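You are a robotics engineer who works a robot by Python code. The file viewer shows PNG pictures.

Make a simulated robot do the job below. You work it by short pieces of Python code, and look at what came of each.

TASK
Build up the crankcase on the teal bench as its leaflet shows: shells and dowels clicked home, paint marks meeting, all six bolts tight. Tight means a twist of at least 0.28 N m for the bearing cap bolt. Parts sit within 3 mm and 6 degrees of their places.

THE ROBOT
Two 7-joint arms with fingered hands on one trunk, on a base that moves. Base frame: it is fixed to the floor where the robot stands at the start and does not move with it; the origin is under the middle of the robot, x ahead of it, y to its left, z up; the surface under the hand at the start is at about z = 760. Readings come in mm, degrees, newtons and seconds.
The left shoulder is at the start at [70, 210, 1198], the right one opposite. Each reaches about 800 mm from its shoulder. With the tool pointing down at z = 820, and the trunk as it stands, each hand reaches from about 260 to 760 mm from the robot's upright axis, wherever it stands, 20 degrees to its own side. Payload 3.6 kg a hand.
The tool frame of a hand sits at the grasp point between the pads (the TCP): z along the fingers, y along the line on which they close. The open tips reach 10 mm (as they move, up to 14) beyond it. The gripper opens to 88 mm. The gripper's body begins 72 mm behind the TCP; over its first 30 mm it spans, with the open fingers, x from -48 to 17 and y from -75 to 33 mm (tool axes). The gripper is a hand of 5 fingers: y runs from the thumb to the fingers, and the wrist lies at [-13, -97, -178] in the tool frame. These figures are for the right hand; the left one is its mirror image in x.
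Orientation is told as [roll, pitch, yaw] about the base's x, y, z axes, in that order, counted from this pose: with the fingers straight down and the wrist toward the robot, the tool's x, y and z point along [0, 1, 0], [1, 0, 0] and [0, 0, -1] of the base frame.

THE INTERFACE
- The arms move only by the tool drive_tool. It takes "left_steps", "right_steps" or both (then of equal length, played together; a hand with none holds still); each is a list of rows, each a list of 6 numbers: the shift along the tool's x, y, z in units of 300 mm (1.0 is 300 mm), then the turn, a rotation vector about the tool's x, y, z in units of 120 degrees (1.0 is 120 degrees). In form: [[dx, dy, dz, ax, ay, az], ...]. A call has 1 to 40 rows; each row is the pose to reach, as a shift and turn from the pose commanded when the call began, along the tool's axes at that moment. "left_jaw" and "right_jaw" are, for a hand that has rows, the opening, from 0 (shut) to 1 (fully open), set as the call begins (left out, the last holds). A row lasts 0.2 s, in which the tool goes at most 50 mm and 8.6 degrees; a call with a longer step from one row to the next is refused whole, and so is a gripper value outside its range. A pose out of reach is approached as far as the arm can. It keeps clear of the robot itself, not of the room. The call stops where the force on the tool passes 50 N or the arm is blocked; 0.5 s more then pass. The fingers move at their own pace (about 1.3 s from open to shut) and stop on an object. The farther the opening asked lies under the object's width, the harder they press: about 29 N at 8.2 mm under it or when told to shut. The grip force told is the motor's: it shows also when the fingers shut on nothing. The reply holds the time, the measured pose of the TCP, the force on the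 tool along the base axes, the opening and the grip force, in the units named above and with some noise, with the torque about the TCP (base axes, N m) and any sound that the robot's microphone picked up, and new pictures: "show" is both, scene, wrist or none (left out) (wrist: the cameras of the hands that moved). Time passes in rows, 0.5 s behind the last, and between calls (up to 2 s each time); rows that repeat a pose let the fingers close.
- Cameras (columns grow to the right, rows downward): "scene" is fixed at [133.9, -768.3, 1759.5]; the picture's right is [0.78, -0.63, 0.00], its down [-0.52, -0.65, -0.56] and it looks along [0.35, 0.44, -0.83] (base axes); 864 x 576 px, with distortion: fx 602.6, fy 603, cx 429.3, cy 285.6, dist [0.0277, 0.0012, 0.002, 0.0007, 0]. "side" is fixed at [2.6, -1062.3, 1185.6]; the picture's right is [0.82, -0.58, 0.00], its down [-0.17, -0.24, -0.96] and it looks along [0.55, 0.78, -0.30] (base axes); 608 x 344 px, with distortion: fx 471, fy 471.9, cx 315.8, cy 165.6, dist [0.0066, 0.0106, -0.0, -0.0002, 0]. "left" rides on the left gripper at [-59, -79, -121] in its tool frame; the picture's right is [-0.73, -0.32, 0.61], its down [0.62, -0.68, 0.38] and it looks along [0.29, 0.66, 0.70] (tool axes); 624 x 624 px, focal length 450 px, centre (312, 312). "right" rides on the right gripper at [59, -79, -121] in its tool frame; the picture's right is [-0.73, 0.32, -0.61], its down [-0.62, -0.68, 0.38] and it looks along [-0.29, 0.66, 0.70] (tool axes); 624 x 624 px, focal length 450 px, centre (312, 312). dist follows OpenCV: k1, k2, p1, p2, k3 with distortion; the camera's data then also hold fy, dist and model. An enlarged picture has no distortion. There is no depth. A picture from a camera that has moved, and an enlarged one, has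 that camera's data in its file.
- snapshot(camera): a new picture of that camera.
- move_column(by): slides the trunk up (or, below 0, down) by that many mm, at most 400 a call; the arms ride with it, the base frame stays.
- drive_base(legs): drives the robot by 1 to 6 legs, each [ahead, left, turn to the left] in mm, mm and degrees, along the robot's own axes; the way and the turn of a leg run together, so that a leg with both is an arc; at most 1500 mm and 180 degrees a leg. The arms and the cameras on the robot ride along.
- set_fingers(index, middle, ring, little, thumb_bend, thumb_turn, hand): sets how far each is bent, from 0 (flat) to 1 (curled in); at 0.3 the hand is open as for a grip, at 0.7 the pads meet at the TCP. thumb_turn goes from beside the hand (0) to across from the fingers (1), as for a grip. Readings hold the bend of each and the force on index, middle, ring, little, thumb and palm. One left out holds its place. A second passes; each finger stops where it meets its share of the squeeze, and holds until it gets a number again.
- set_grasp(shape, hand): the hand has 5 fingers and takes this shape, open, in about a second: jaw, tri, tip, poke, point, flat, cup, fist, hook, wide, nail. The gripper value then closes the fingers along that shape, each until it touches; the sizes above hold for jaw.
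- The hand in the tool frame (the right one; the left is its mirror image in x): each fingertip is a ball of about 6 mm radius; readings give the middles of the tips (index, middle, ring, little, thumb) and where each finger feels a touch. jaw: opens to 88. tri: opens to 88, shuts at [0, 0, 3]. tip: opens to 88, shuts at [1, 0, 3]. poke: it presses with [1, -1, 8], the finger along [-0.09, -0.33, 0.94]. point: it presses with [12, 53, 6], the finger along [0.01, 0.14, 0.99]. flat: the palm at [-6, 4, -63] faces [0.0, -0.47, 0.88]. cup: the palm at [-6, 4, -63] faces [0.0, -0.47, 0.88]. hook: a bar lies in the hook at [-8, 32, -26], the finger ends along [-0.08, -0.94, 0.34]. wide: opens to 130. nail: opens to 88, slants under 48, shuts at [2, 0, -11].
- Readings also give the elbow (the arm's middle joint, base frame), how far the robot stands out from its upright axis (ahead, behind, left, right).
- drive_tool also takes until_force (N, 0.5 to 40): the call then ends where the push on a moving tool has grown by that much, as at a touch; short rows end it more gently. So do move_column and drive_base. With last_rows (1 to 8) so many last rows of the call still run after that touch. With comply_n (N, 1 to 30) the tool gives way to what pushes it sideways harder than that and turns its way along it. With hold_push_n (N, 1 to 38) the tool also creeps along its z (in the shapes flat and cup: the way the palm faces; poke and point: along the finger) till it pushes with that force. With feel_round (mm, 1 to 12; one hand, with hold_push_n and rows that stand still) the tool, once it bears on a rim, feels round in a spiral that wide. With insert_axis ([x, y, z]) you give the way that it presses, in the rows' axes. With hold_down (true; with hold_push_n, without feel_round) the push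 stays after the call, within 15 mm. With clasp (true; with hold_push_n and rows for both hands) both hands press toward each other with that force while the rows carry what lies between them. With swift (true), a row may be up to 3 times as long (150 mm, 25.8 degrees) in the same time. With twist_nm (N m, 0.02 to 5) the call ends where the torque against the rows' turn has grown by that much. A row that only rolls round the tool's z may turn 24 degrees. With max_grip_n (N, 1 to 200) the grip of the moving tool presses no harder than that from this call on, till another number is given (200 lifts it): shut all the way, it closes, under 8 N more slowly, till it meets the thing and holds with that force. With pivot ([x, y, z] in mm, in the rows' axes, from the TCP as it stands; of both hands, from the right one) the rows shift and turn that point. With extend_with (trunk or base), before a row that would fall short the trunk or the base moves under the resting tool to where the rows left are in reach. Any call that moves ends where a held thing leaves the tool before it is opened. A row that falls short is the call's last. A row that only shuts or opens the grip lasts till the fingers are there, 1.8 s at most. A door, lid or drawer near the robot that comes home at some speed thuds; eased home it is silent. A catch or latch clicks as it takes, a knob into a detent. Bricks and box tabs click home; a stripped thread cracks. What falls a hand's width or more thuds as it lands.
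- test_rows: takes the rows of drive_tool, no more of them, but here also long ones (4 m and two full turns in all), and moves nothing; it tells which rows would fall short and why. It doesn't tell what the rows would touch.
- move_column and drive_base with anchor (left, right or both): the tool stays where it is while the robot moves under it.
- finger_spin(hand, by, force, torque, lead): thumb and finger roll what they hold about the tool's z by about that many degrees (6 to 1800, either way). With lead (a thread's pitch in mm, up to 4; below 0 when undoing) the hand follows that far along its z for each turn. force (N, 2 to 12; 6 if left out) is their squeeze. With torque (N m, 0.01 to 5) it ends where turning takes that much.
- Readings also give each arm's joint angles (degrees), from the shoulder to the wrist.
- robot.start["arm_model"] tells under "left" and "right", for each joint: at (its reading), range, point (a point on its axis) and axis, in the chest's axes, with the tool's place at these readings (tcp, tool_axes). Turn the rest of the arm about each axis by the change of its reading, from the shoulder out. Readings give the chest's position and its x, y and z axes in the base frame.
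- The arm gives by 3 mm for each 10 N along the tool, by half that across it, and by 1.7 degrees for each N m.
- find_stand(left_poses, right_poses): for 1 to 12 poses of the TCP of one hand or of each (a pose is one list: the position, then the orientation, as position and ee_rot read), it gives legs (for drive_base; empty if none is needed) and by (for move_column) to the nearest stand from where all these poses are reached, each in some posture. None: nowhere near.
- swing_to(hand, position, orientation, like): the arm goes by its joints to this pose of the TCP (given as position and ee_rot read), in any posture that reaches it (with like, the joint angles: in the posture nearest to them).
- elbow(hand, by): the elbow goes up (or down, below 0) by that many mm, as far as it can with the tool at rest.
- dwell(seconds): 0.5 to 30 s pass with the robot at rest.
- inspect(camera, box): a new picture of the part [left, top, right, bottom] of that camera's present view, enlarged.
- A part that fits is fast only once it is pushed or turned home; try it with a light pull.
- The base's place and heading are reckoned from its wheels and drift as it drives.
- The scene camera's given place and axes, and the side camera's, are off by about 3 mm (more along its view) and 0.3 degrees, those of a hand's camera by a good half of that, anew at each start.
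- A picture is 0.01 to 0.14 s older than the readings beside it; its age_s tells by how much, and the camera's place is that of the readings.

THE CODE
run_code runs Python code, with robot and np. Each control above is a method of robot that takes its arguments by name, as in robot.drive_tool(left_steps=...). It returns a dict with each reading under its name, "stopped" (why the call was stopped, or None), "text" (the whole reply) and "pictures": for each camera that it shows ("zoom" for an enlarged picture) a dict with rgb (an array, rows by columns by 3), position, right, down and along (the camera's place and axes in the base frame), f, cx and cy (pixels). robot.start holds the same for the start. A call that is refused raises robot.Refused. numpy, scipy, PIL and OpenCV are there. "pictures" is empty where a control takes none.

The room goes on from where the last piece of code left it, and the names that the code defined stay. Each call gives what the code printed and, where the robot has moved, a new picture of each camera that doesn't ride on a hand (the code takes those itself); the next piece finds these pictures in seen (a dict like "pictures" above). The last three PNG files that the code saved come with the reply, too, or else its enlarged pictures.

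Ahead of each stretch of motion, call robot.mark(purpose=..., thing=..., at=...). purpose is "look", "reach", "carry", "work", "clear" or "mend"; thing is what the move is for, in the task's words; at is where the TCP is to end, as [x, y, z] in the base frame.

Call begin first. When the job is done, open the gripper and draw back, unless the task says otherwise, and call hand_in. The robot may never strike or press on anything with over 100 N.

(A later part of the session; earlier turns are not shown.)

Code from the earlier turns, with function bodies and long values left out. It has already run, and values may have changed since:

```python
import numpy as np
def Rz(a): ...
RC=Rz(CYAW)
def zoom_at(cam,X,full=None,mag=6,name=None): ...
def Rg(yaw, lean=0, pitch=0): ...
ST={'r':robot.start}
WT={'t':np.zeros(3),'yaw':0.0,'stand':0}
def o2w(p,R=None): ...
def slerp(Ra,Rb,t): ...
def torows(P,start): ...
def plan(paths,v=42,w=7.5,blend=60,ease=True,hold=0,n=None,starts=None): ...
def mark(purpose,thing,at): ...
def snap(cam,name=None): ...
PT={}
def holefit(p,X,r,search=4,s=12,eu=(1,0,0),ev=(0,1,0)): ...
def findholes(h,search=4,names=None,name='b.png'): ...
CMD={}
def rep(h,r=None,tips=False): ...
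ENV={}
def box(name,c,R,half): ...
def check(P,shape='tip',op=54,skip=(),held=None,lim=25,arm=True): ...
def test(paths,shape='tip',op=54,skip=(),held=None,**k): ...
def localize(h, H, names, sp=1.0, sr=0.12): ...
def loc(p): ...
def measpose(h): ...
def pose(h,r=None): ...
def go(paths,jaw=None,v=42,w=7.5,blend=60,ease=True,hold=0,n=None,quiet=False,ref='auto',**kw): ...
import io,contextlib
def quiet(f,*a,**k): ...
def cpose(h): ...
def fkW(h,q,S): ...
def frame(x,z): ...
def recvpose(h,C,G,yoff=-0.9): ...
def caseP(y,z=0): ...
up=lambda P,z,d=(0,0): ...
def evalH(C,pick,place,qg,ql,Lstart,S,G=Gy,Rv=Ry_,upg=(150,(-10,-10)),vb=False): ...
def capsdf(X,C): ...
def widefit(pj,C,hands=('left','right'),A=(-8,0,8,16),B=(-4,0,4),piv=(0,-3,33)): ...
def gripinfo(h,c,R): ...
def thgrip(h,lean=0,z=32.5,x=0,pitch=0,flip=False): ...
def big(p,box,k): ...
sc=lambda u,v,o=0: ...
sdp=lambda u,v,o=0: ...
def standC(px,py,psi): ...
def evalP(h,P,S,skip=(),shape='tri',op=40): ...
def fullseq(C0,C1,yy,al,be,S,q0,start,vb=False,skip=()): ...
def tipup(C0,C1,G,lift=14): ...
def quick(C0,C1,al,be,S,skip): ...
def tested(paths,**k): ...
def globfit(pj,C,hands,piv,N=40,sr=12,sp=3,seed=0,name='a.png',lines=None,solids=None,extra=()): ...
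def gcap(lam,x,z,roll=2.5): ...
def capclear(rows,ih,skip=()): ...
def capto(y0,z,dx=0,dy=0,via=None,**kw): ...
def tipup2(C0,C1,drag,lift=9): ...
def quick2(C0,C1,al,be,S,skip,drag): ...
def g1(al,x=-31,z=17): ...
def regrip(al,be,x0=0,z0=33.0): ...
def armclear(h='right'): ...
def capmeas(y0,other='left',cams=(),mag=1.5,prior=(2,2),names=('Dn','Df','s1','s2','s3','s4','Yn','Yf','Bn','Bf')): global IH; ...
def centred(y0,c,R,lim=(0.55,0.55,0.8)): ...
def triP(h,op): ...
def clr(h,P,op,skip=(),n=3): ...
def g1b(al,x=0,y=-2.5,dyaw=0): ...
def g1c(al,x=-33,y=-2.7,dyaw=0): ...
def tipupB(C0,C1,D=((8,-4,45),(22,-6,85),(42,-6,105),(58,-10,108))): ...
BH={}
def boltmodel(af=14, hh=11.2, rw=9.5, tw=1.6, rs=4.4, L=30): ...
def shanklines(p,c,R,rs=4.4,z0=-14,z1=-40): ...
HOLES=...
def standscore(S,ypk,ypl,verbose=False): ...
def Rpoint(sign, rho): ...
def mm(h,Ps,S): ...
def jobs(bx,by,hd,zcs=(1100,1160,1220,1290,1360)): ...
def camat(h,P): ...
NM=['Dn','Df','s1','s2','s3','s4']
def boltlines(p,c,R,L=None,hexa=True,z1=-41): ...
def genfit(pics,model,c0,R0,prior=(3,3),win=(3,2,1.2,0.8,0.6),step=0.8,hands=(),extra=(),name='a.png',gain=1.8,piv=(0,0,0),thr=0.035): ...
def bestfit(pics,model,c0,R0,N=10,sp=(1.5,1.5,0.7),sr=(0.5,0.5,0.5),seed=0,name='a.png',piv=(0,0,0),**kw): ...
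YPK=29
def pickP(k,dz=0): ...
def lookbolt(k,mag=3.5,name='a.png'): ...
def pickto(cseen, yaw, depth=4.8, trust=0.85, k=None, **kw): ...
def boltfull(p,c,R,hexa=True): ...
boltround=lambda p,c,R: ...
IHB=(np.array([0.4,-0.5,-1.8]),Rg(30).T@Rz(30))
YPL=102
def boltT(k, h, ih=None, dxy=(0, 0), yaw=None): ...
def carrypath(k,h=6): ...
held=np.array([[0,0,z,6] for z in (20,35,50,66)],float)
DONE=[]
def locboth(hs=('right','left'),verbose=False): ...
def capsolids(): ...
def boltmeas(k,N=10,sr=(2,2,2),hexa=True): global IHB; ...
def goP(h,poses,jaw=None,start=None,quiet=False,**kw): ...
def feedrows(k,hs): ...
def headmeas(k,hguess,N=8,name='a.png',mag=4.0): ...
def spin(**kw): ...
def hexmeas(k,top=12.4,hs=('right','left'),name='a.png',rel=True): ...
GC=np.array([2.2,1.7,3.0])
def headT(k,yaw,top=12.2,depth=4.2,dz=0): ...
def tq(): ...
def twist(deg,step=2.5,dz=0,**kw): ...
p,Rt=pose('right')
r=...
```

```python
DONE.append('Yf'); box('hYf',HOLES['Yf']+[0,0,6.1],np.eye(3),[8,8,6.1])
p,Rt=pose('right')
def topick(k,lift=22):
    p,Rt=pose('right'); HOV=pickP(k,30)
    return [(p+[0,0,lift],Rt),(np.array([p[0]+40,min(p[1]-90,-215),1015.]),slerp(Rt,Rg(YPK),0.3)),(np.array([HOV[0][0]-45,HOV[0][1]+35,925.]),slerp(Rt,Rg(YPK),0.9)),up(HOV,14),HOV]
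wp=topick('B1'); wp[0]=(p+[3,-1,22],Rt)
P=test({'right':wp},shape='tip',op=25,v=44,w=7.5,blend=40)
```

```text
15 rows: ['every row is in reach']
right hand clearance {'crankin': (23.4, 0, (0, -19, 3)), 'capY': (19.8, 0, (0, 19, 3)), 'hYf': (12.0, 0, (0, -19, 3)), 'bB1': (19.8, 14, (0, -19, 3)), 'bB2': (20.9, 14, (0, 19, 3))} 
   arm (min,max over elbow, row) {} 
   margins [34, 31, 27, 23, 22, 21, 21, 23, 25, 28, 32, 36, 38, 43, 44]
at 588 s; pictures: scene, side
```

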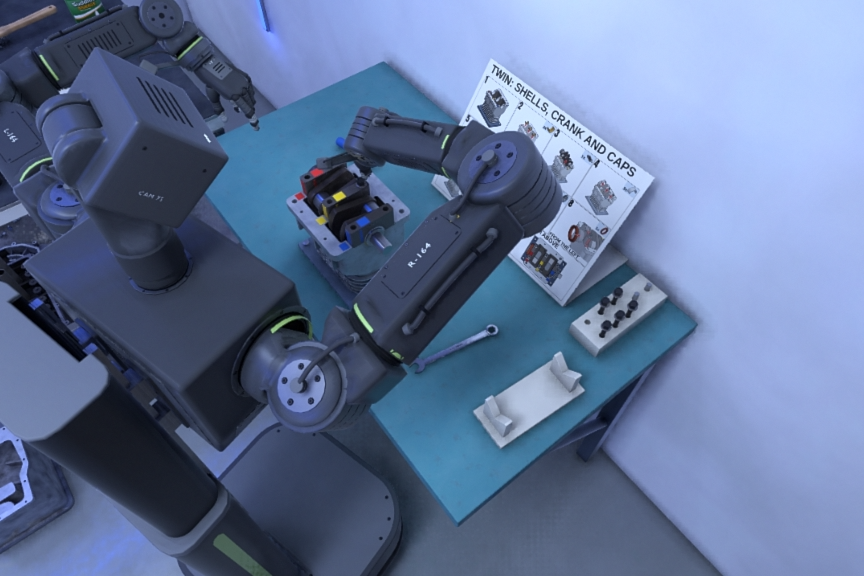

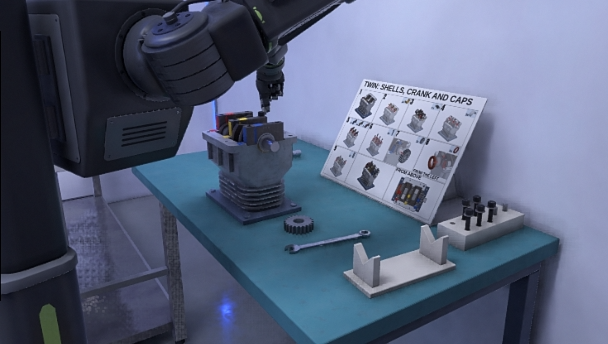

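```python
def leave_and_go(first,wp,jaw,v=44,w=7.5,blend=40,**kw):
    if 'right' not in CMD: CMD['right']=measpose('right')
    P,rows=plan({'right':wp},v,w,blend,True,0,None,{'right':first[-1]})
    return goP('right',first+P['right'],jaw=jaw,start=o2w(*CMD['right']),**kw)
p,Rt=pose('right')
mark('reach','bearing cap bolt',pickP('B1')[0])
wp=topick('B1')
r=leave_and_go([(p+[3,-1,3],Rt),(p+[4,-2,12],Rt)],[(p+[6,-8,32],Rt)]+wp[1:],25/88,max_grip_n=12)
rep('right',tips=True)
c,R,z=lookbolt('B1')
```

```text
t=593.0 right p=[ 736.66 -536.92  863.82] rpy=[-0.02  0.01 29.48] F=[-0.1  0.1 -0.3] T=[0.03 0.01 0.02] w=25.5 g=0.1 ff=[0.0, 0.1, 0.1, 0.0, 0.0, 0.0] q=[102.2, 71.9, -123.4, 91.7, 90.0, -31.1, 5.3] cz=1139.5
t=593.0 right p=[ 736.66 -536.92  863.82] rpy=[-0.02  0.01 29.48] F=[-0.1  0.1 -0.3] T=[0.03 0.01 0.02] w=25.5 g=0.1 ff=[0.0, 0.1, 0.1, 0.0, 0.0, 0.0] q=[102.2, 71.9, -123.4, 91.7, 90.0, -31.1, 5.3] cz=1139.5
  tips [[-0.2, 19.2, 2.8], [-7.3, -2.9, -40.0], [-20.6, -5.7, -46.0], [-31.2, -6.2, -52.3], [-0.2, -18.8, 2.6]] bend [0.58, 0.93, 0.95, 0.96, 0.59, 1.0]
scores [0.68, 0.68, 0.67, 0.66, 0.6, 0.39]
B1 seen [ 741.93 -537.86  835.49] d [ 4.03 -0.97  0.04] yaw 29.115323836157838 score 0.67 [(151, 216)] in tool [-3.18  4.18 28.74]
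at 593 s; pictures: scene, side, a.png
```

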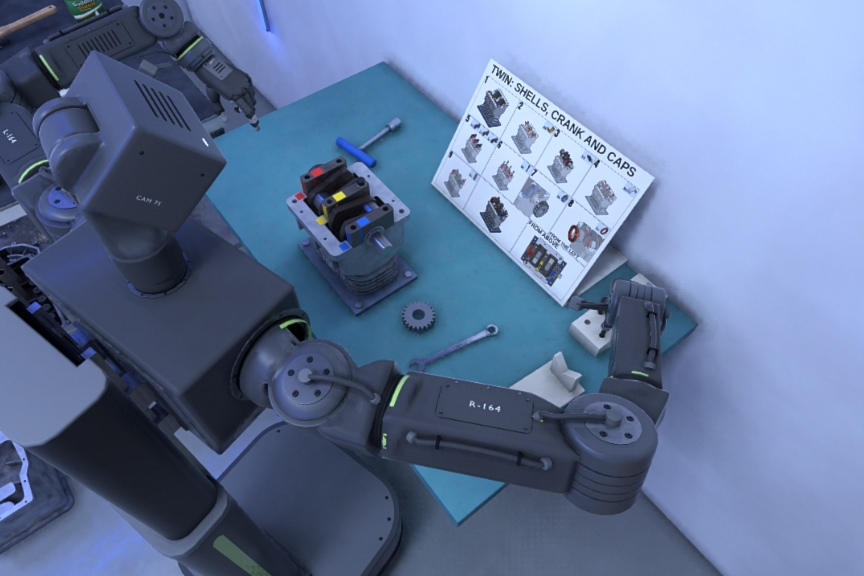

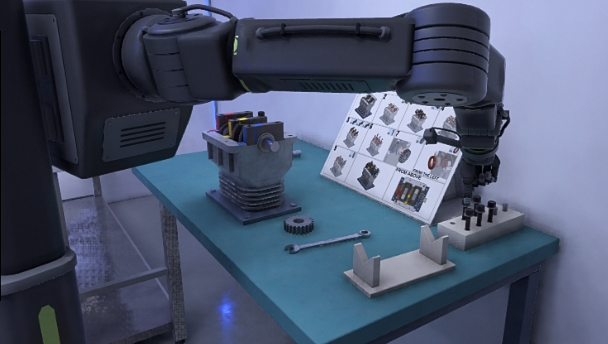

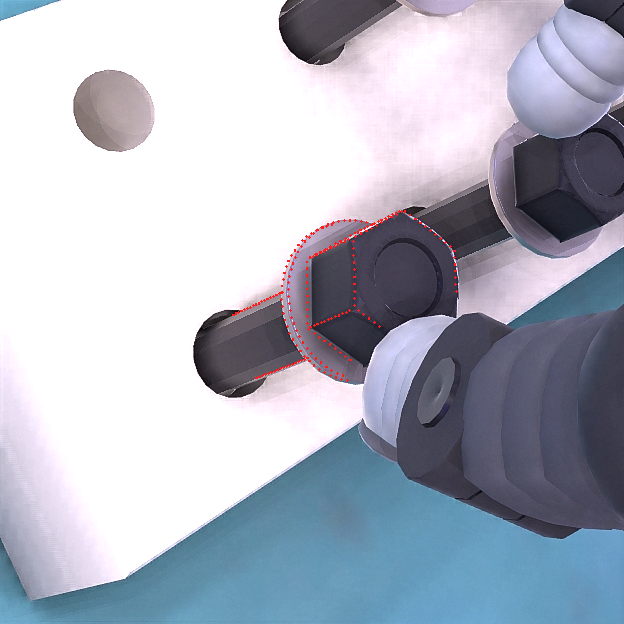

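```python
def pickbolt(k,cseen,depth=4.6):
    Rt=Rg(YPK+0.5); pc_,Rc_=cpose('right'); p0,R0=pose('right')
    p=cseen-[0,0,depth]-Rt@np.array([1.7,1.0,3.0]); T=(p0+(p-pc_),Rt@Rc_.T@R0)
    r=go({'right':[up(T,13),T]},v=14,w=3,blend=6,ref='meas',quiet=True)
    z=zoom_at('right',BH[k]-[0,0,15],snap('right'),3.5)
    c,R,s,n=bestfit([z],boltlines,cseen,Rz(29),N=8,sp=(1.2,1.2,0.0),sr=(0,0,2),prior=(3,3,0.15,0.3,0.3,3),hands=('right',),name='b.png')
    p,Rt=cpose('right'); e=Rt.T@(c-p); print('before closing',round(s,2),'in tool',e.round(1),ST['r']['right_force'],ST['r']['right_finger forces']); return e
def closebolt(e,depth=4.8):
    p,Rt=pose('right'); d=Rt@((e-np.array([1.7,1.0,3.0-depth]))*0.6)
    r=goP('right',[(p+d,Rt)]*3,jaw=0.0,max_grip_n=12); print(r['right_fingertips'][0],r['right_fingertips'][4]); return r
e=pickbolt('B1',c)
if np.abs(e-[1.7,1,-1.8]).max()<2.5: r=closebolt(e)
```

```text
scores [0.74, 0.74, 0.74, 0.73, 0.73, 0.73]
before closing 0.73 in tool [ 2.2  0.1 -1.3] [-0.1, -0.3, -0.2] [0.0, 0.0, 0.1, 0.0, 0.1, 0.1]
t=596.3 right p=[ 740.31 -540.38  832.59] rpy=[ 0.06  0.06 29.09] F=[ 0.  -0.2 -0.7] T=[ 0.01 -0.02  0.03] w=11.9 g=5.0 ff=[4.7, 0.0, 0.0, 0.0, 4.8, 0.0] q=[97.3, 69.6, -123.4, 88.1, 90.8, -26.6, 4.6] cz=1139.5
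[-0.2, 12.3, 3.1] [0.0, -10.8, 1.6]
at 596 s; pictures: scene, side, b.png
```

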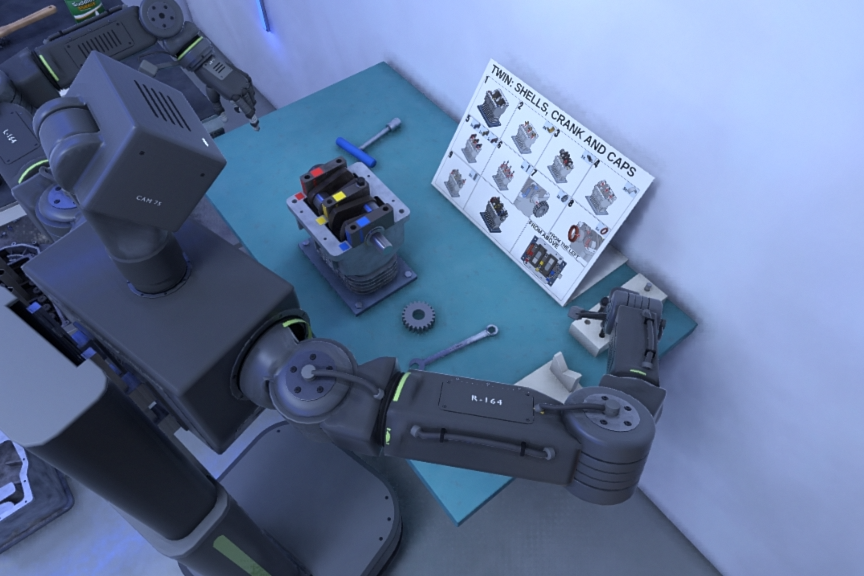

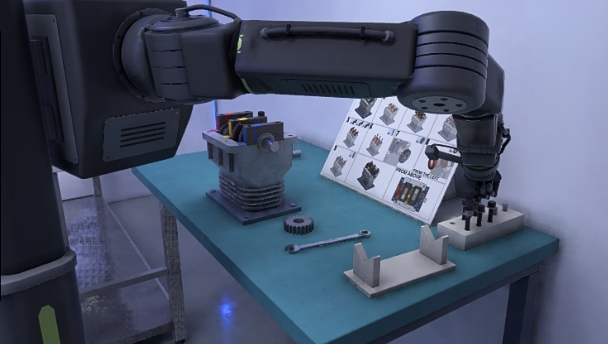

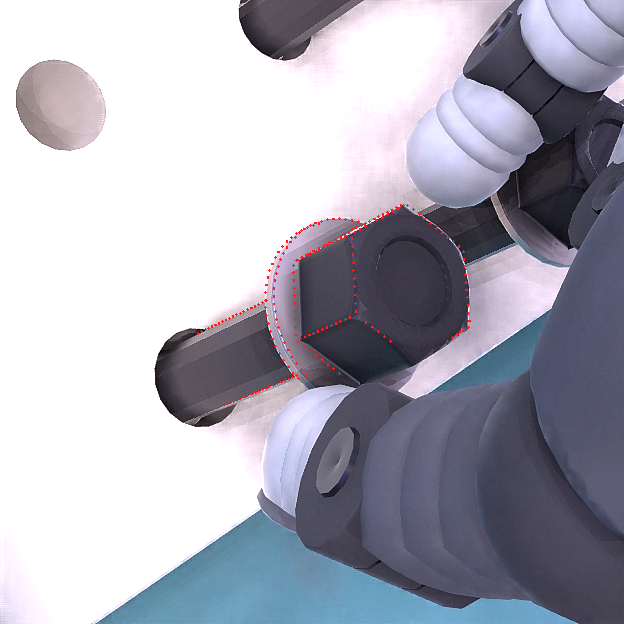

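```python
_bm=boltmodel
def boltmodel(af=14,hh=10.9,rw=9.5,tw=1.4,rs=4.4,L=30): return _bm(af,hh,rw,tw,rs,L)
BLEN=72.4
IH0=(np.array([2.0,1.8,-1.8]),Rg(30).T@Rz(30))
def carry(kb,k,h=5):
    global IHB
    IHB=IH0; ENV.pop('b'+kb,None); p,Rt=pose('right'); T=boltT(k,h); T=(T[0]-LOFF,T[1])
    first=[(p+[0,0,z],Rt) for z in (3,11,24,38)]
    wp=[(p+[-4,3,58],Rt),(np.array([min(p[0]-60,700),p[1]+50,945.]),Rg(40)),(np.array([T[0][0]+45,min(T[0][1]-90,-230),1062.]),Rg(88)),up(T,13),T]
    P,rows=plan({'right':wp},40,7,50,True,0,None,{'right':first[-1]}); PP={'right':first+P['right']}
    check({'right':P['right']},'tip',14,held={'right':held},arm=False)
    tx=robot.test_rows(right_steps=torows(PP['right'],pose('right')))['text'].split('\n')[0]; print(tx)
    assert tx=='every row is in reach'
    mark('carry','bearing cap bolt',boltT(k,-54)[0])
    r=goP('right',PP['right']); print(r['right_fingertips'][0],r['right_fingertips'][4]); return r
LOFF=np.array([-0.3,1.4,0.6])
r=carry('B1','Yn')
c,R,d,pics=boltmeas('Yn')
```

```text
right hand clearance {'rack': (20.4, 0, (0, 0, 66)), 'bB2': (23.6, 0, (0, 0, 50)), 'capB': (18.3, 13, (0, 0, 66)), 'crankin': (9.0, 16, (0, 0, 66)), 'capY': (2.7, 16, (0, 0, 66)), 'sh': (23.3, 16, (0, 0, 66))} 
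   arm (min,max over elbow, row) {} 
   margins []
every row is in reach
t=601.8 right p=[ 460.06  -95.78 1044.44] rpy=[  0.23  -0.15 102.07] F=[ 0.4  0.  -0.1] T=[-0.03  0.02 -0.01] w=11.4 g=5.5 ff=[4.4, 0.1, 0.0, 0.0, 4.4, 0.0] q=[112.8, 20.5, -99.1, 108.4, 112.5, -45.6, -3.7] cz=1138.7
[-0.2, 12.3, 3.1] [2.5, -11.7, 2.4]
right ['Dn', 's1', 's2', 's3', 'tBn', 'tRn'] [-0.5  1.2 -0.4]
left ['Dn', 's1', 's2', 'tYn', 'tRn', 'tRf'] [-4.2  2.5 -0.1]
scores [0.67, 0.67, 0.67, 0.64, 0.63, 0.56]
score 0.68 [(188, 310), (218, 279)] TIP-hole [-1.25 -1.87  6.22] head-hole [-4.48  0.21 78.51] tilt [-2.56  1.65] in tool [ 4.6  3.6 -2.4] [2.4 2.3]
at 602 s; pictures: scene, side, _t.png, a.png
```

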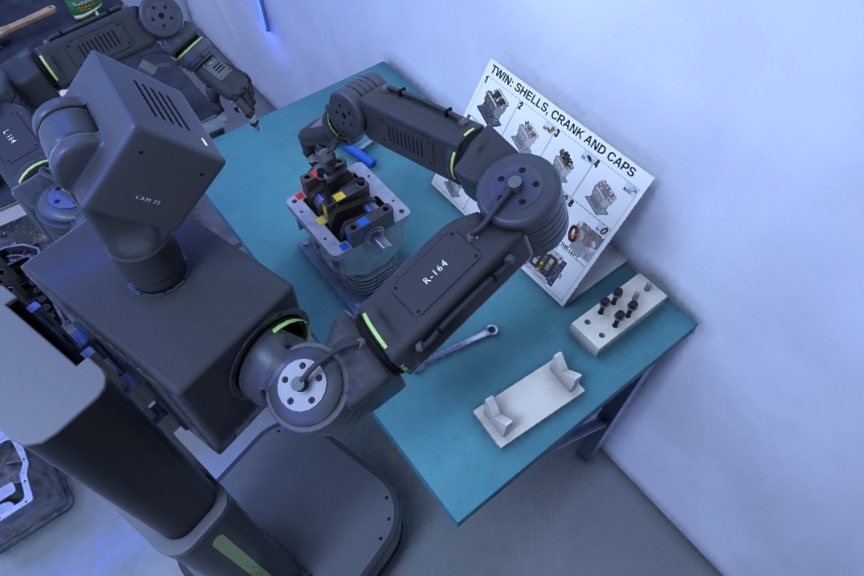

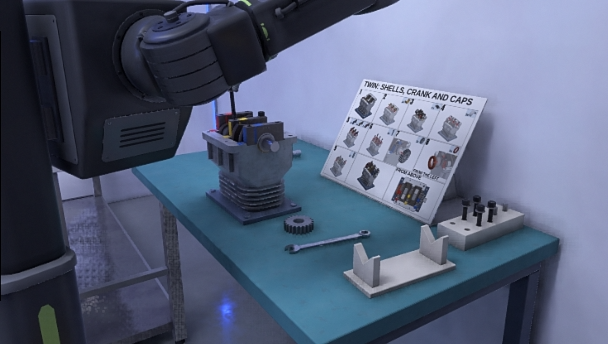

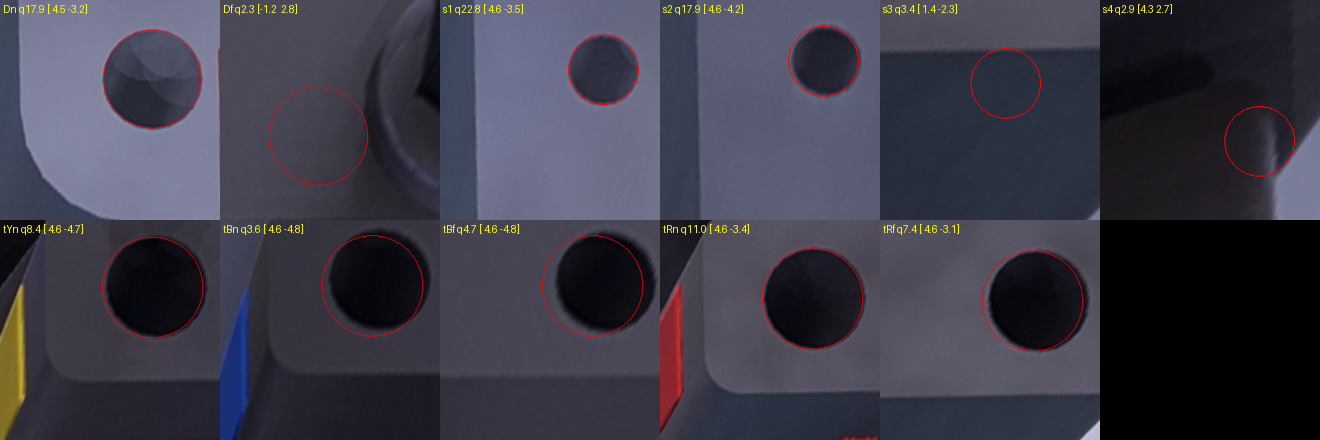

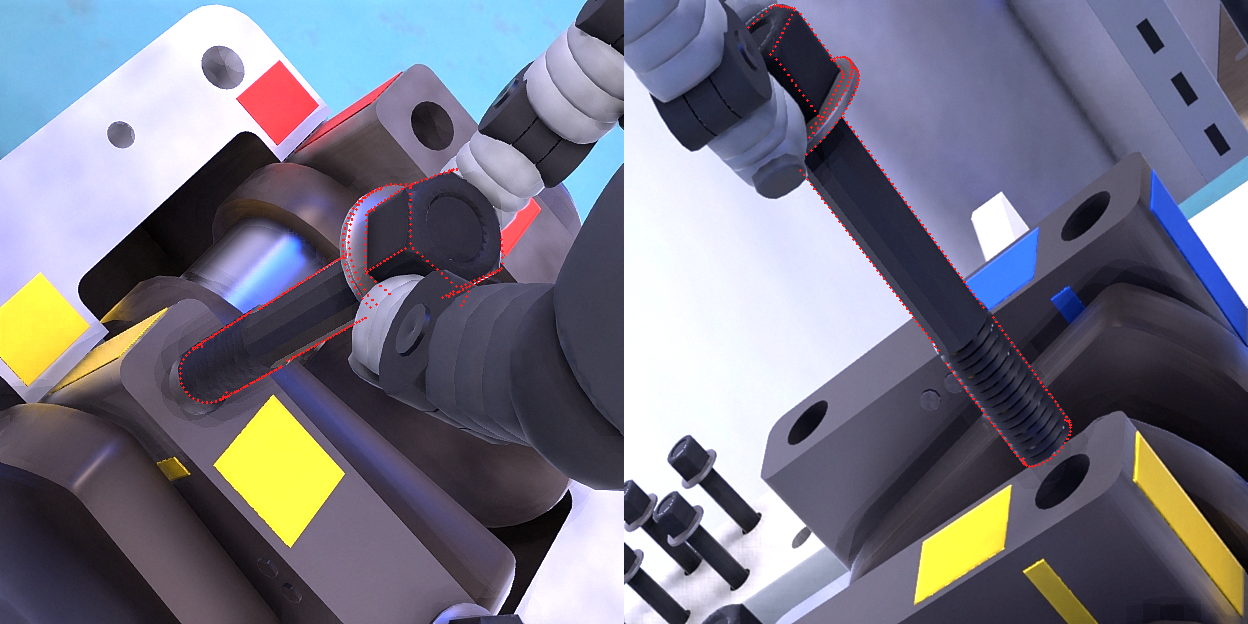

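```python
def locboth(hs=('right','left'),verbose=False):
    for h in hs:
        names=NM+['t'+k for k in HOLES if k not in DONE]
        if h=='left': names=[k for k in names if k not in('Df','s3','s4')]
        H=quiet(findholes,h,search=7.5 if h=='left' else 5,names=names,name='_t.png'); ok=[k for k in H if H[k][2]>(7.5 if k[0]=='t' else 9.5)]
        if len(ok)>=3:
            m=np.median([H[k][1]-PT[k] for k in ok],0); ok=[k for k in ok if np.linalg.norm(H[k][1]-PT[k]-m)<1.9]
        if len(ok)>=2:
            buf=io.StringIO()
            with contextlib.redirect_stdout(buf): localize(h,H,ok,sp=(4 if h=='left' else 1.8),sr=(0.4 if h=='left' else 0.18))
            print(ok,buf.getvalue().strip())
        else: print(h,'NOT localized',{k:round(v[2],1) for k,v in H.items()})
import io,contextlib
c,R,d,pics=boltmeas('Yn'); rep('left')
```

```text
['Dn', 's1', 's2', 's3', 'tBn', 'tRn'] localize right [-0.51  1.23 -0.37 -0.05 -0.07  0.02] res [0.06 0.07 0.12 0.03 0.12 0.06]
['Dn', 's1', 's2', 'tYn', 'tBn', 'tBf', 'tRn', 'tRf'] localize left [-3.61  1.83 -0.69  0.14  0.04 -0.1 ] res [0.03 0.07 0.12 0.3  0.06 0.05 0.03 0.1 ]
scores [0.69, 0.68, 0.68, 0.68, 0.68, 0.67]
score 0.68 [(187, 310), (220, 280)] TIP-hole [-1.37 -2.03  5.93] head-hole [-4.55  0.15 78.23] tilt [-2.51  1.72] in tool [ 4.6  3.5 -2.1] [2.3 2.4]
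t=601.8 left p=[ 421.89  143.94 1008.56] rpy=[  0.1   -4.74 -63.58] F=[-0.3 -0.2 -0.2] T=[0.01 0.01 0.03] w=57.4 g=0.0 ff=[0.1, 0.0, 0.0, 0.0, 0.0, 0.0] q=[87.5, 85.5, -79.9, 105.1, 127.6, -75.4, -60.9] cz=1138.7
at 602 s; pictures: _t.png, a.png
```

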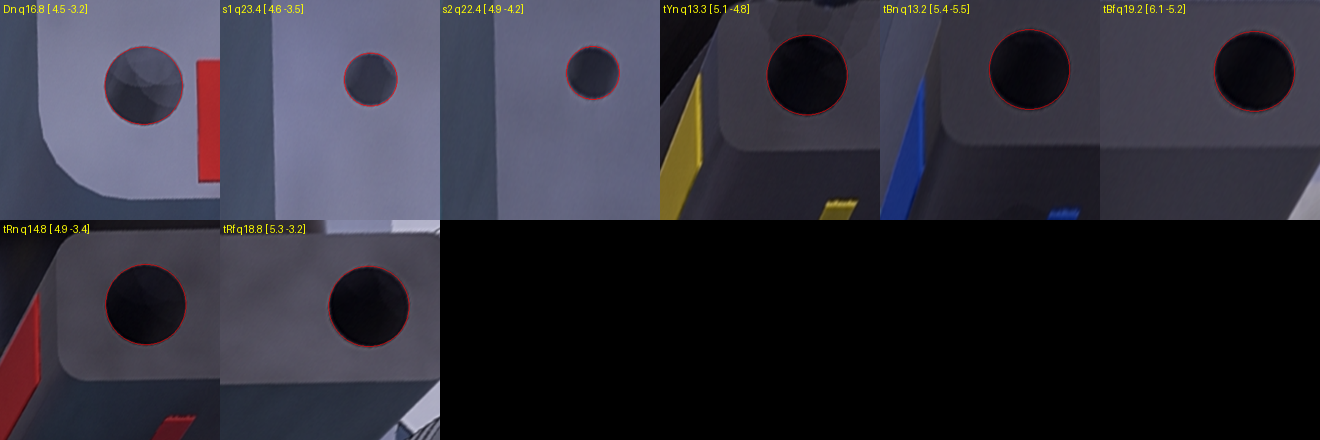

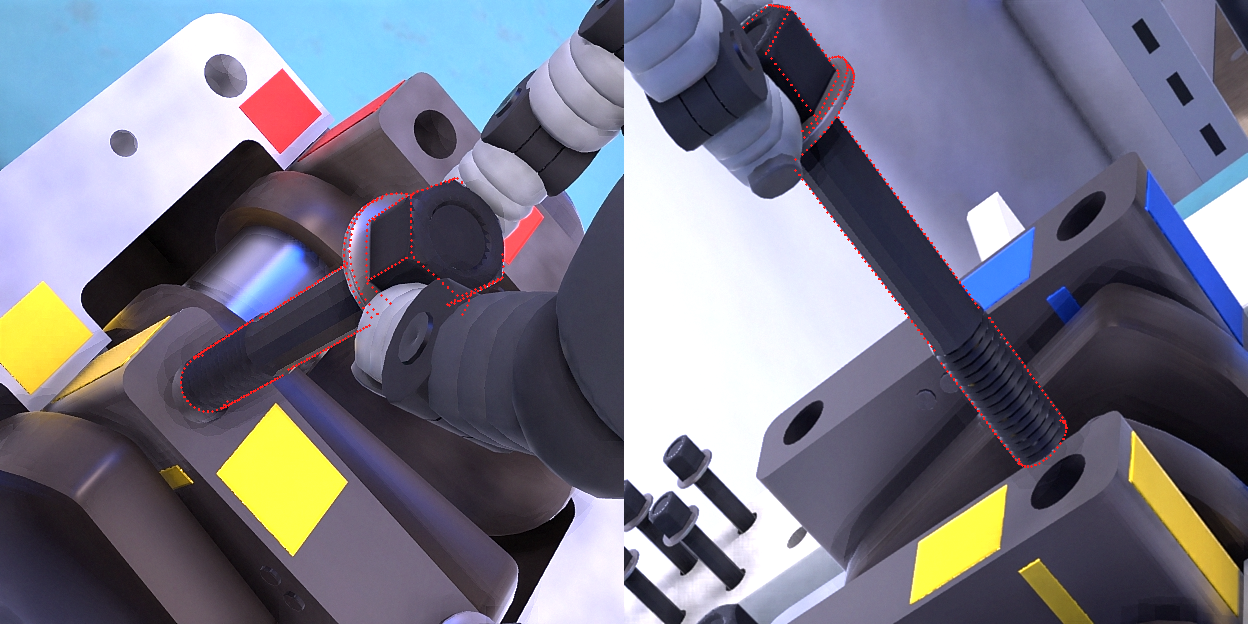

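```python
def rehole(k):
    DONE.append(k); quiet(locboth); DONE.remove(k)
    z=loc(zoom_at('left',HOLES[k],snap('left'),6)); X,q,im=holefit(z,HOLES[k],5.45,2)
    print('hole',k,'q',round(q,1),'moved',((X-HOLES[k])@RC).round(2))
    if q>5 and np.linalg.norm(X-HOLES[k])<1.5: HOLES[k]=X; PT['t'+k]=X
rehole('Yn')
c,R,d,pics=boltmeas('Yn')
r=go({'right':[boltT('Yn',2.0)]},v=4,w=1.5,ref='meas',until_force=3)
c,R,d,pics=boltmeas('Yn',N=6)
```

```text
hole Yn q 6.7 moved [-0.14 -0.5   0.  ]
['Dn', 's1', 's2', 's3', 'tBn', 'tRn'] localize right [-0.51  1.23 -0.37 -0.05 -0.07  0.02] res [0.06 0.07 0.12 0.03 0.12 0.06]
['Dn', 's1', 's2', 'tYn', 'tBn', 'tBf', 'tRn', 'tRf'] localize left [-3.72  1.88 -0.57  0.15  0.03 -0.09] res [0.02 0.02 0.09 0.05 0.1  0.02 0.07 0.06]
scores [0.7, 0.7, 0.7, 0.7, 0.69, 0.68]
score 0.69 [(202, 311), (211, 280)] TIP-hole [-1.24 -1.55  5.95] head-hole [-4.44  0.52 78.25] tilt [-2.54  1.64] in tool [ 4.7  3.4 -2.1] [2.3 2.3]
t=603.1 right p=[ 463.18  -96.86 1040.4 ] rpy=[  2.01  -2.   102.1 ] F=[-0.2 -1.2 -0.1] T=[ 0.    0.   -0.02] w=11.3 g=6.0 ff=[4.4, 0.1, 0.0, 0.0, 4.4, 0.1] q=[110.5, 21.7, -98.4, 107.9, 113.4, -44.9, -5.7] cz=1138.7
   err [ 0.03 -1.16  0.23] 0.47 meas-cmd [-2.99 -1.38  0.76] 0.42 rows 5
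['Dn', 's1', 's2', 's3', 'tBn', 'tRn'] localize right [ 0.05  1.47 -0.59 -0.02  0.   -0.15] res [0.06 0.06 0.16 0.03 0.12 0.07]
['Dn', 's1', 's2', 'tYn', 'tBn', 'tBf', 'tRn', 'tRf'] localize left [-3.72  1.91 -0.53  0.15  0.01 -0.09] res [0.03 0.03 0.09 0.09 0.09 0.03 0.06 0.06]
scores [0.72, 0.71, 0.71, 0.71, 0.66, 0.55]
score 0.71 [(189, 299), (228, 281)] TIP-hole [ 1.7 -0.3  2.1] head-hole [-0.01 -0.19 74.48] tilt [-1.35  0.09] in tool [ 4.2  3.2 -2.1] [3.2 2.3]
at 603 s; pictures: scene, side, _t.png, a.png
```

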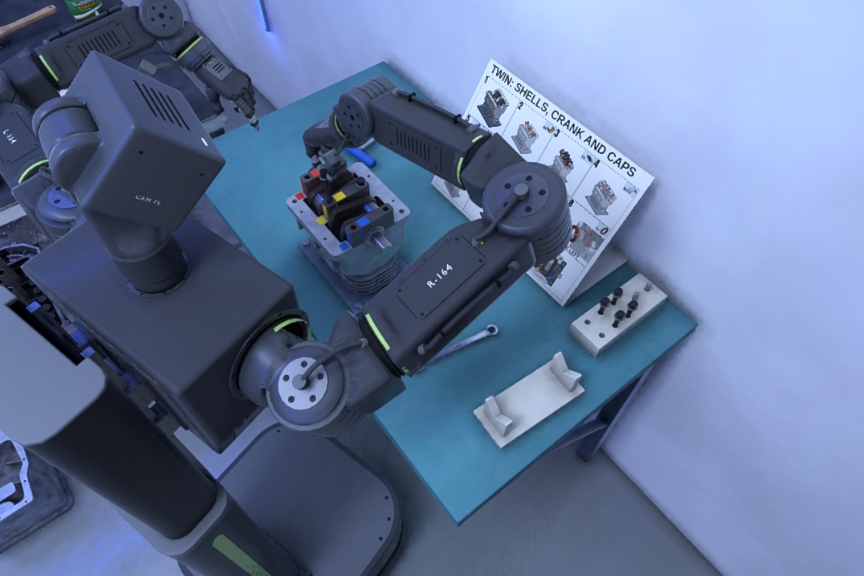

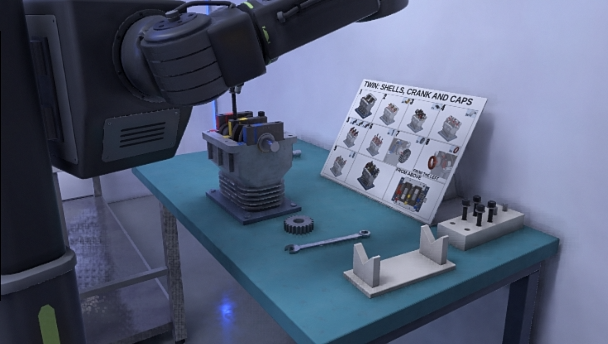

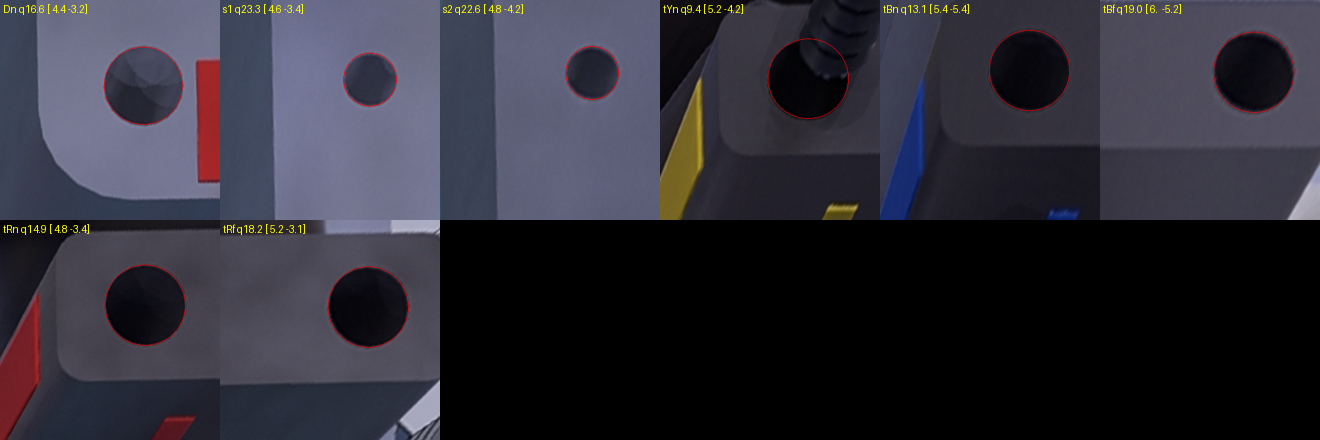

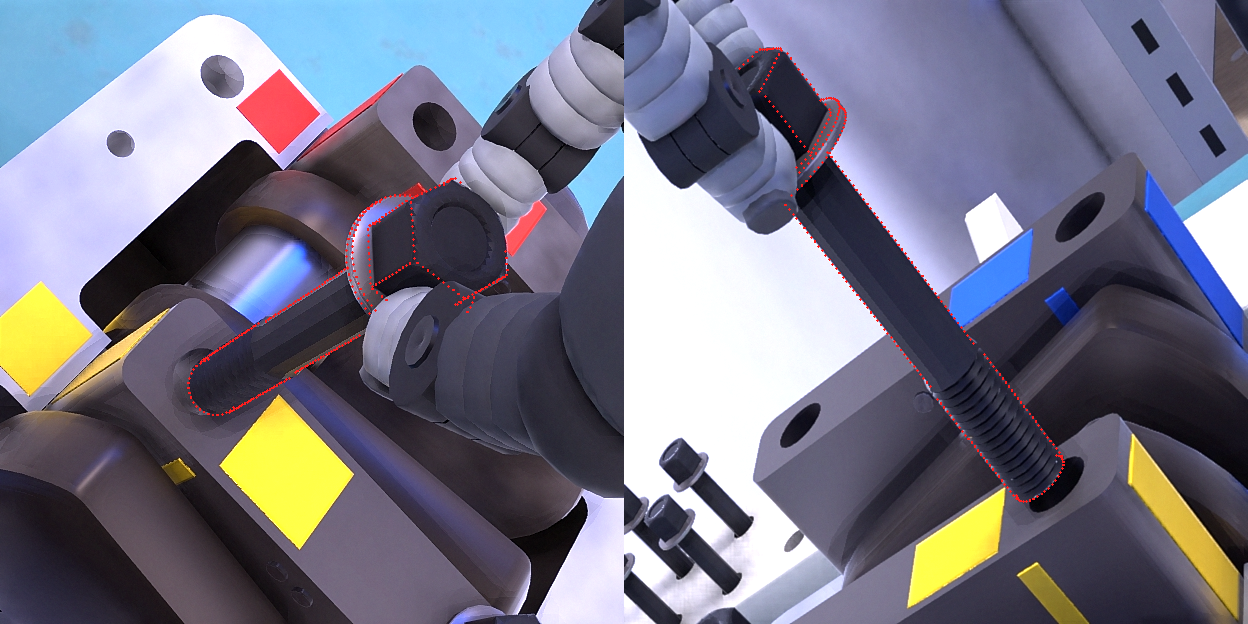

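```python
def feed(k,d,c):
    p,Rt=pose('right'); out=[]; h0=d[2]; corr=-(RC@np.array([d[0],d[1],0]))
    hs=[h0-0.2,h0-0.9,min(h0-1.6,0.3),-1.2,-3,-6.5,-11.5,-16.5,-21.5,-26.5,-31.5,-36,-39.5,-42.5,-46,-49.5,-52,-53.5,-54.8,-56,-57.2]
    for h in hs:
        u=float(np.clip((-h-4)/28,0,1)); R1=slerp(Rt,Rg(YPL),u)
        head=(c+corr+[0,0,h-h0])*(1-u)+(HOLES[k]+[0,0,h+BLEN])*u
        out.append((head-R1@IHB[0],R1))
    r=goP('right',out,until_force=2.5); dz=(pose('right')[0]-p)[2]; print('went',round(dz,1),'tip now about',round(h0+dz,1)); return r,h0+dz
r,hnow=feed('Yn',d,c)
if hnow<-45:
    DONE.append('Yn'); c,R,pics=headmeas('Yn',hnow)
else: c,R,d,pics=boltmeas('Yn',N=6)
```

```text
t=607.6 right p=[463.6  -97.02 985.13] rpy=[  0.47  -0.17 102.12] F=[ 0.1  1.3 -2.2] T=[ 0.04  0.01 -0.01] w=13.2 g=5.5 ff=[5.1, 0.0, 0.0, 0.0, 3.4, 0.1] q=[108.0, 19.9, -104.7, 109.8, 105.3, -39.4, -2.3] cz=1138.6
   >> stopped in row 20 (right hand): the force on the tool changed by as much as was asked; the commanded pose now lies on the row's line, as far along as the tool got
went -55.2 tip now about -53.1
['Dn', 's1', 's2'] localize right [-0.72  1.32 -0.34 -0.01  0.   -0.08] res [0.02 0.02 0.04]
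['Dn', 's1', 's2', 'tRn', 'tRf'] localize left [-3.53  1.97 -0.88  0.08 -0.01 -0.14] res [0.03 0.01 0.01 0.05 0.03]
scores [0.78, 0.78, 0.77, 0.77, 0.64, 0.64]
score 0.79 [(49, 58), (51, 58)] head-hole [ 0.15  0.5  18.18] GAP under washer 5.38 in tool [ 3.9  3.6 -1.6]
at 608 s; pictures: scene, side, _t.png, a.png
```

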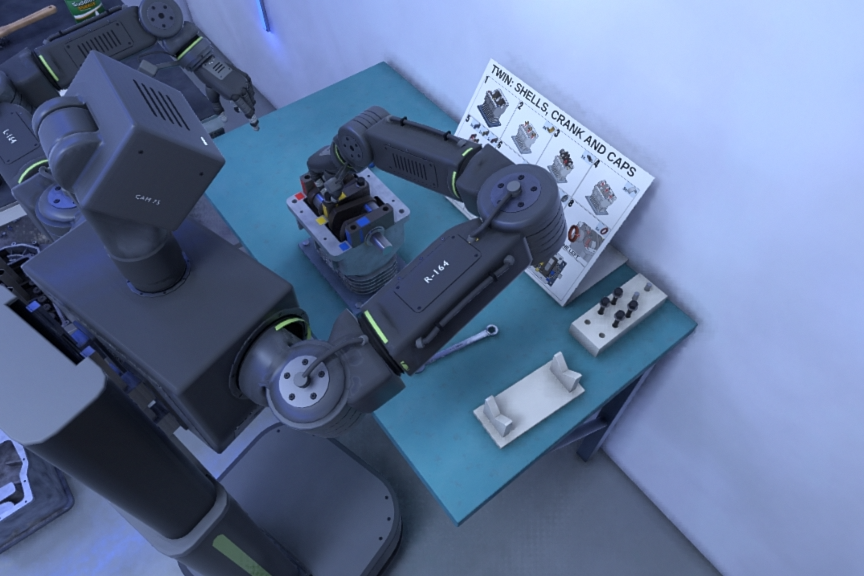

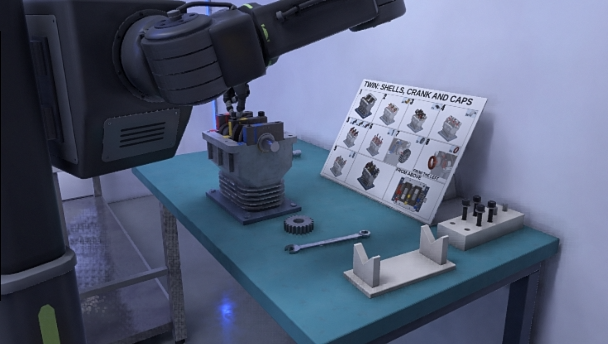

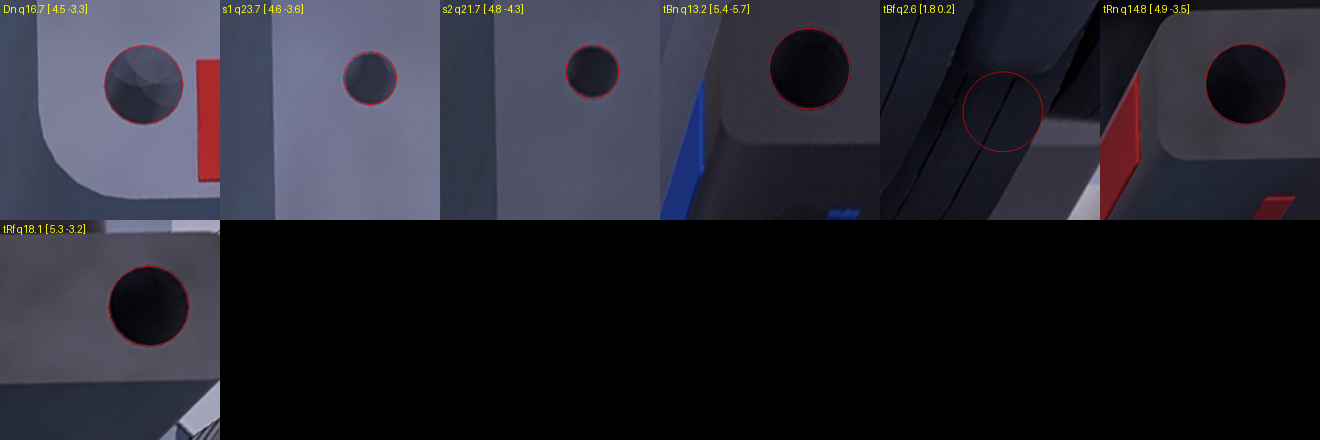

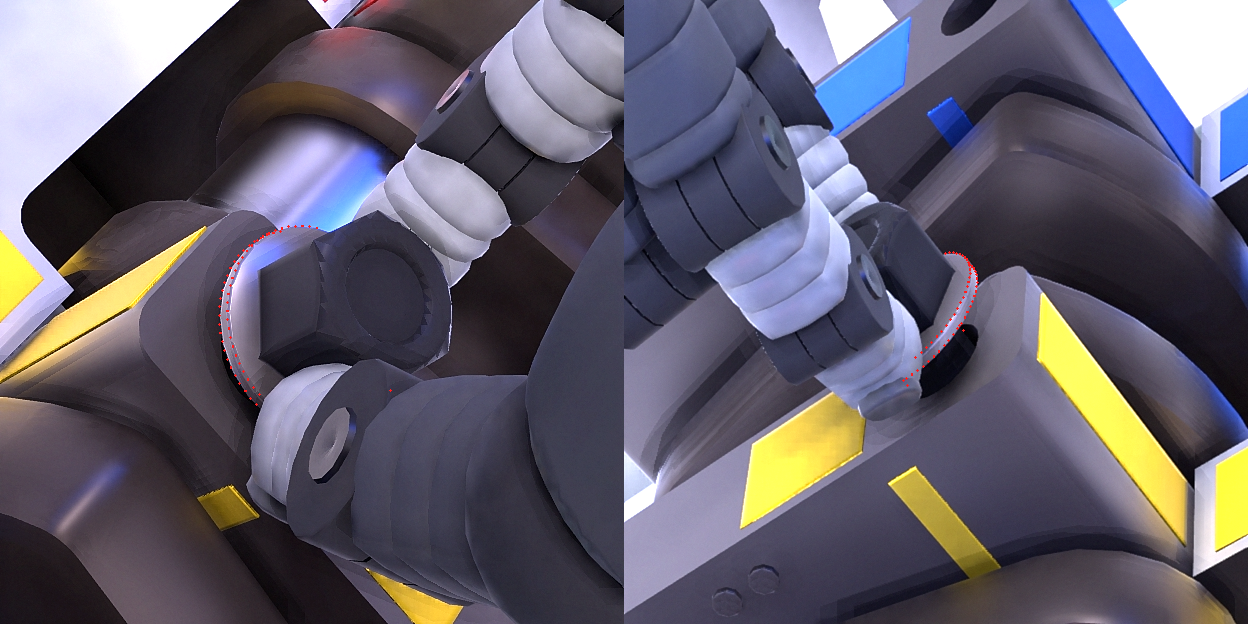

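```python
def centrehand(c):
    p,Rt=pose('right'); e=Rt.T@(c-p); d=Rt@np.array([e[0]-GC[0],e[1]-GC[1],0])
    if np.linalg.norm(d)>1.3: goP('right',[(p+d*0.85,Rt)])
centrehand(c)
mark('work','bearing cap bolt',pose('right')[0]-[0,0,5.8])
r=spin(by=1500,lead=1.65,force=7)
c,R,pics=headmeas('Yn',-60+0.3)
```

```text
t=608.3 right p=[462.5  -95.79 984.78] rpy=[  0.42  -0.23 102.07] F=[ 2.1  0.6 -1.6] T=[-0.02 -0.01  0.02] w=11.9 g=11.2 ff=[9.7, 0.1, 0.0, 0.1, 9.5, 0.0] q=[108.1, 19.7, -104.8, 109.8, 105.0, -39.3, -1.9] cz=1138.7
t=686.5 right p=[ 463.51 -105.26  980.08] rpy=[ 0.34  1.08 -3.95] F=[ 2.7 -2.2 -0.9] T=[ 0.03  0.   -0.01] w=4.5 g=19.5 ff=[0.1, 0.0, 0.0, 0.0, 0.1, 0.0] q=[124.4, -5.5, -110.9, 110.9, 86.8, -80.0, 132.0] cz=1139.2
  tips [[2.3, 3.1, 1.2], [-7.3, -2.8, -42.9], [-21.2, -6.0, -48.3], [-29.7, -7.9, -53.8], [-4.4, 3.4, -0.3]] bend [0.72, 0.96, 0.97, 0.98, 0.74, 1.0]
   >> fingers rolled: 1334.0
   >> strokes: 31
   >> stopped: the grip shut on nothing
['s1', 's2', 's3', 'tBn', 'tRn', 'tRf'] localize right [-2.91  3.33  0.43  0.02 -0.04 -0.05] res [0.06 0.09 0.09 0.15 0.1  0.03]
['Dn', 's1', 's2', 'tBn', 'tRn', 'tRf'] localize left [-2.02  2.84 -0.91  0.02  0.04 -0.04] res [0.03 0.02 0.1  0.09 0.07 0.07]
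scores [0.56, 0.5, 0.48, 0.48, 0.45, 0.44]
score 0.56 [(58, 81), (43, 89)] head-hole [-1.86  2.09 14.76] GAP under washer 1.96 in tool [11.2 -5.1 -2.9]
at 686 s; pictures: scene, side, _t.png, a.png
```

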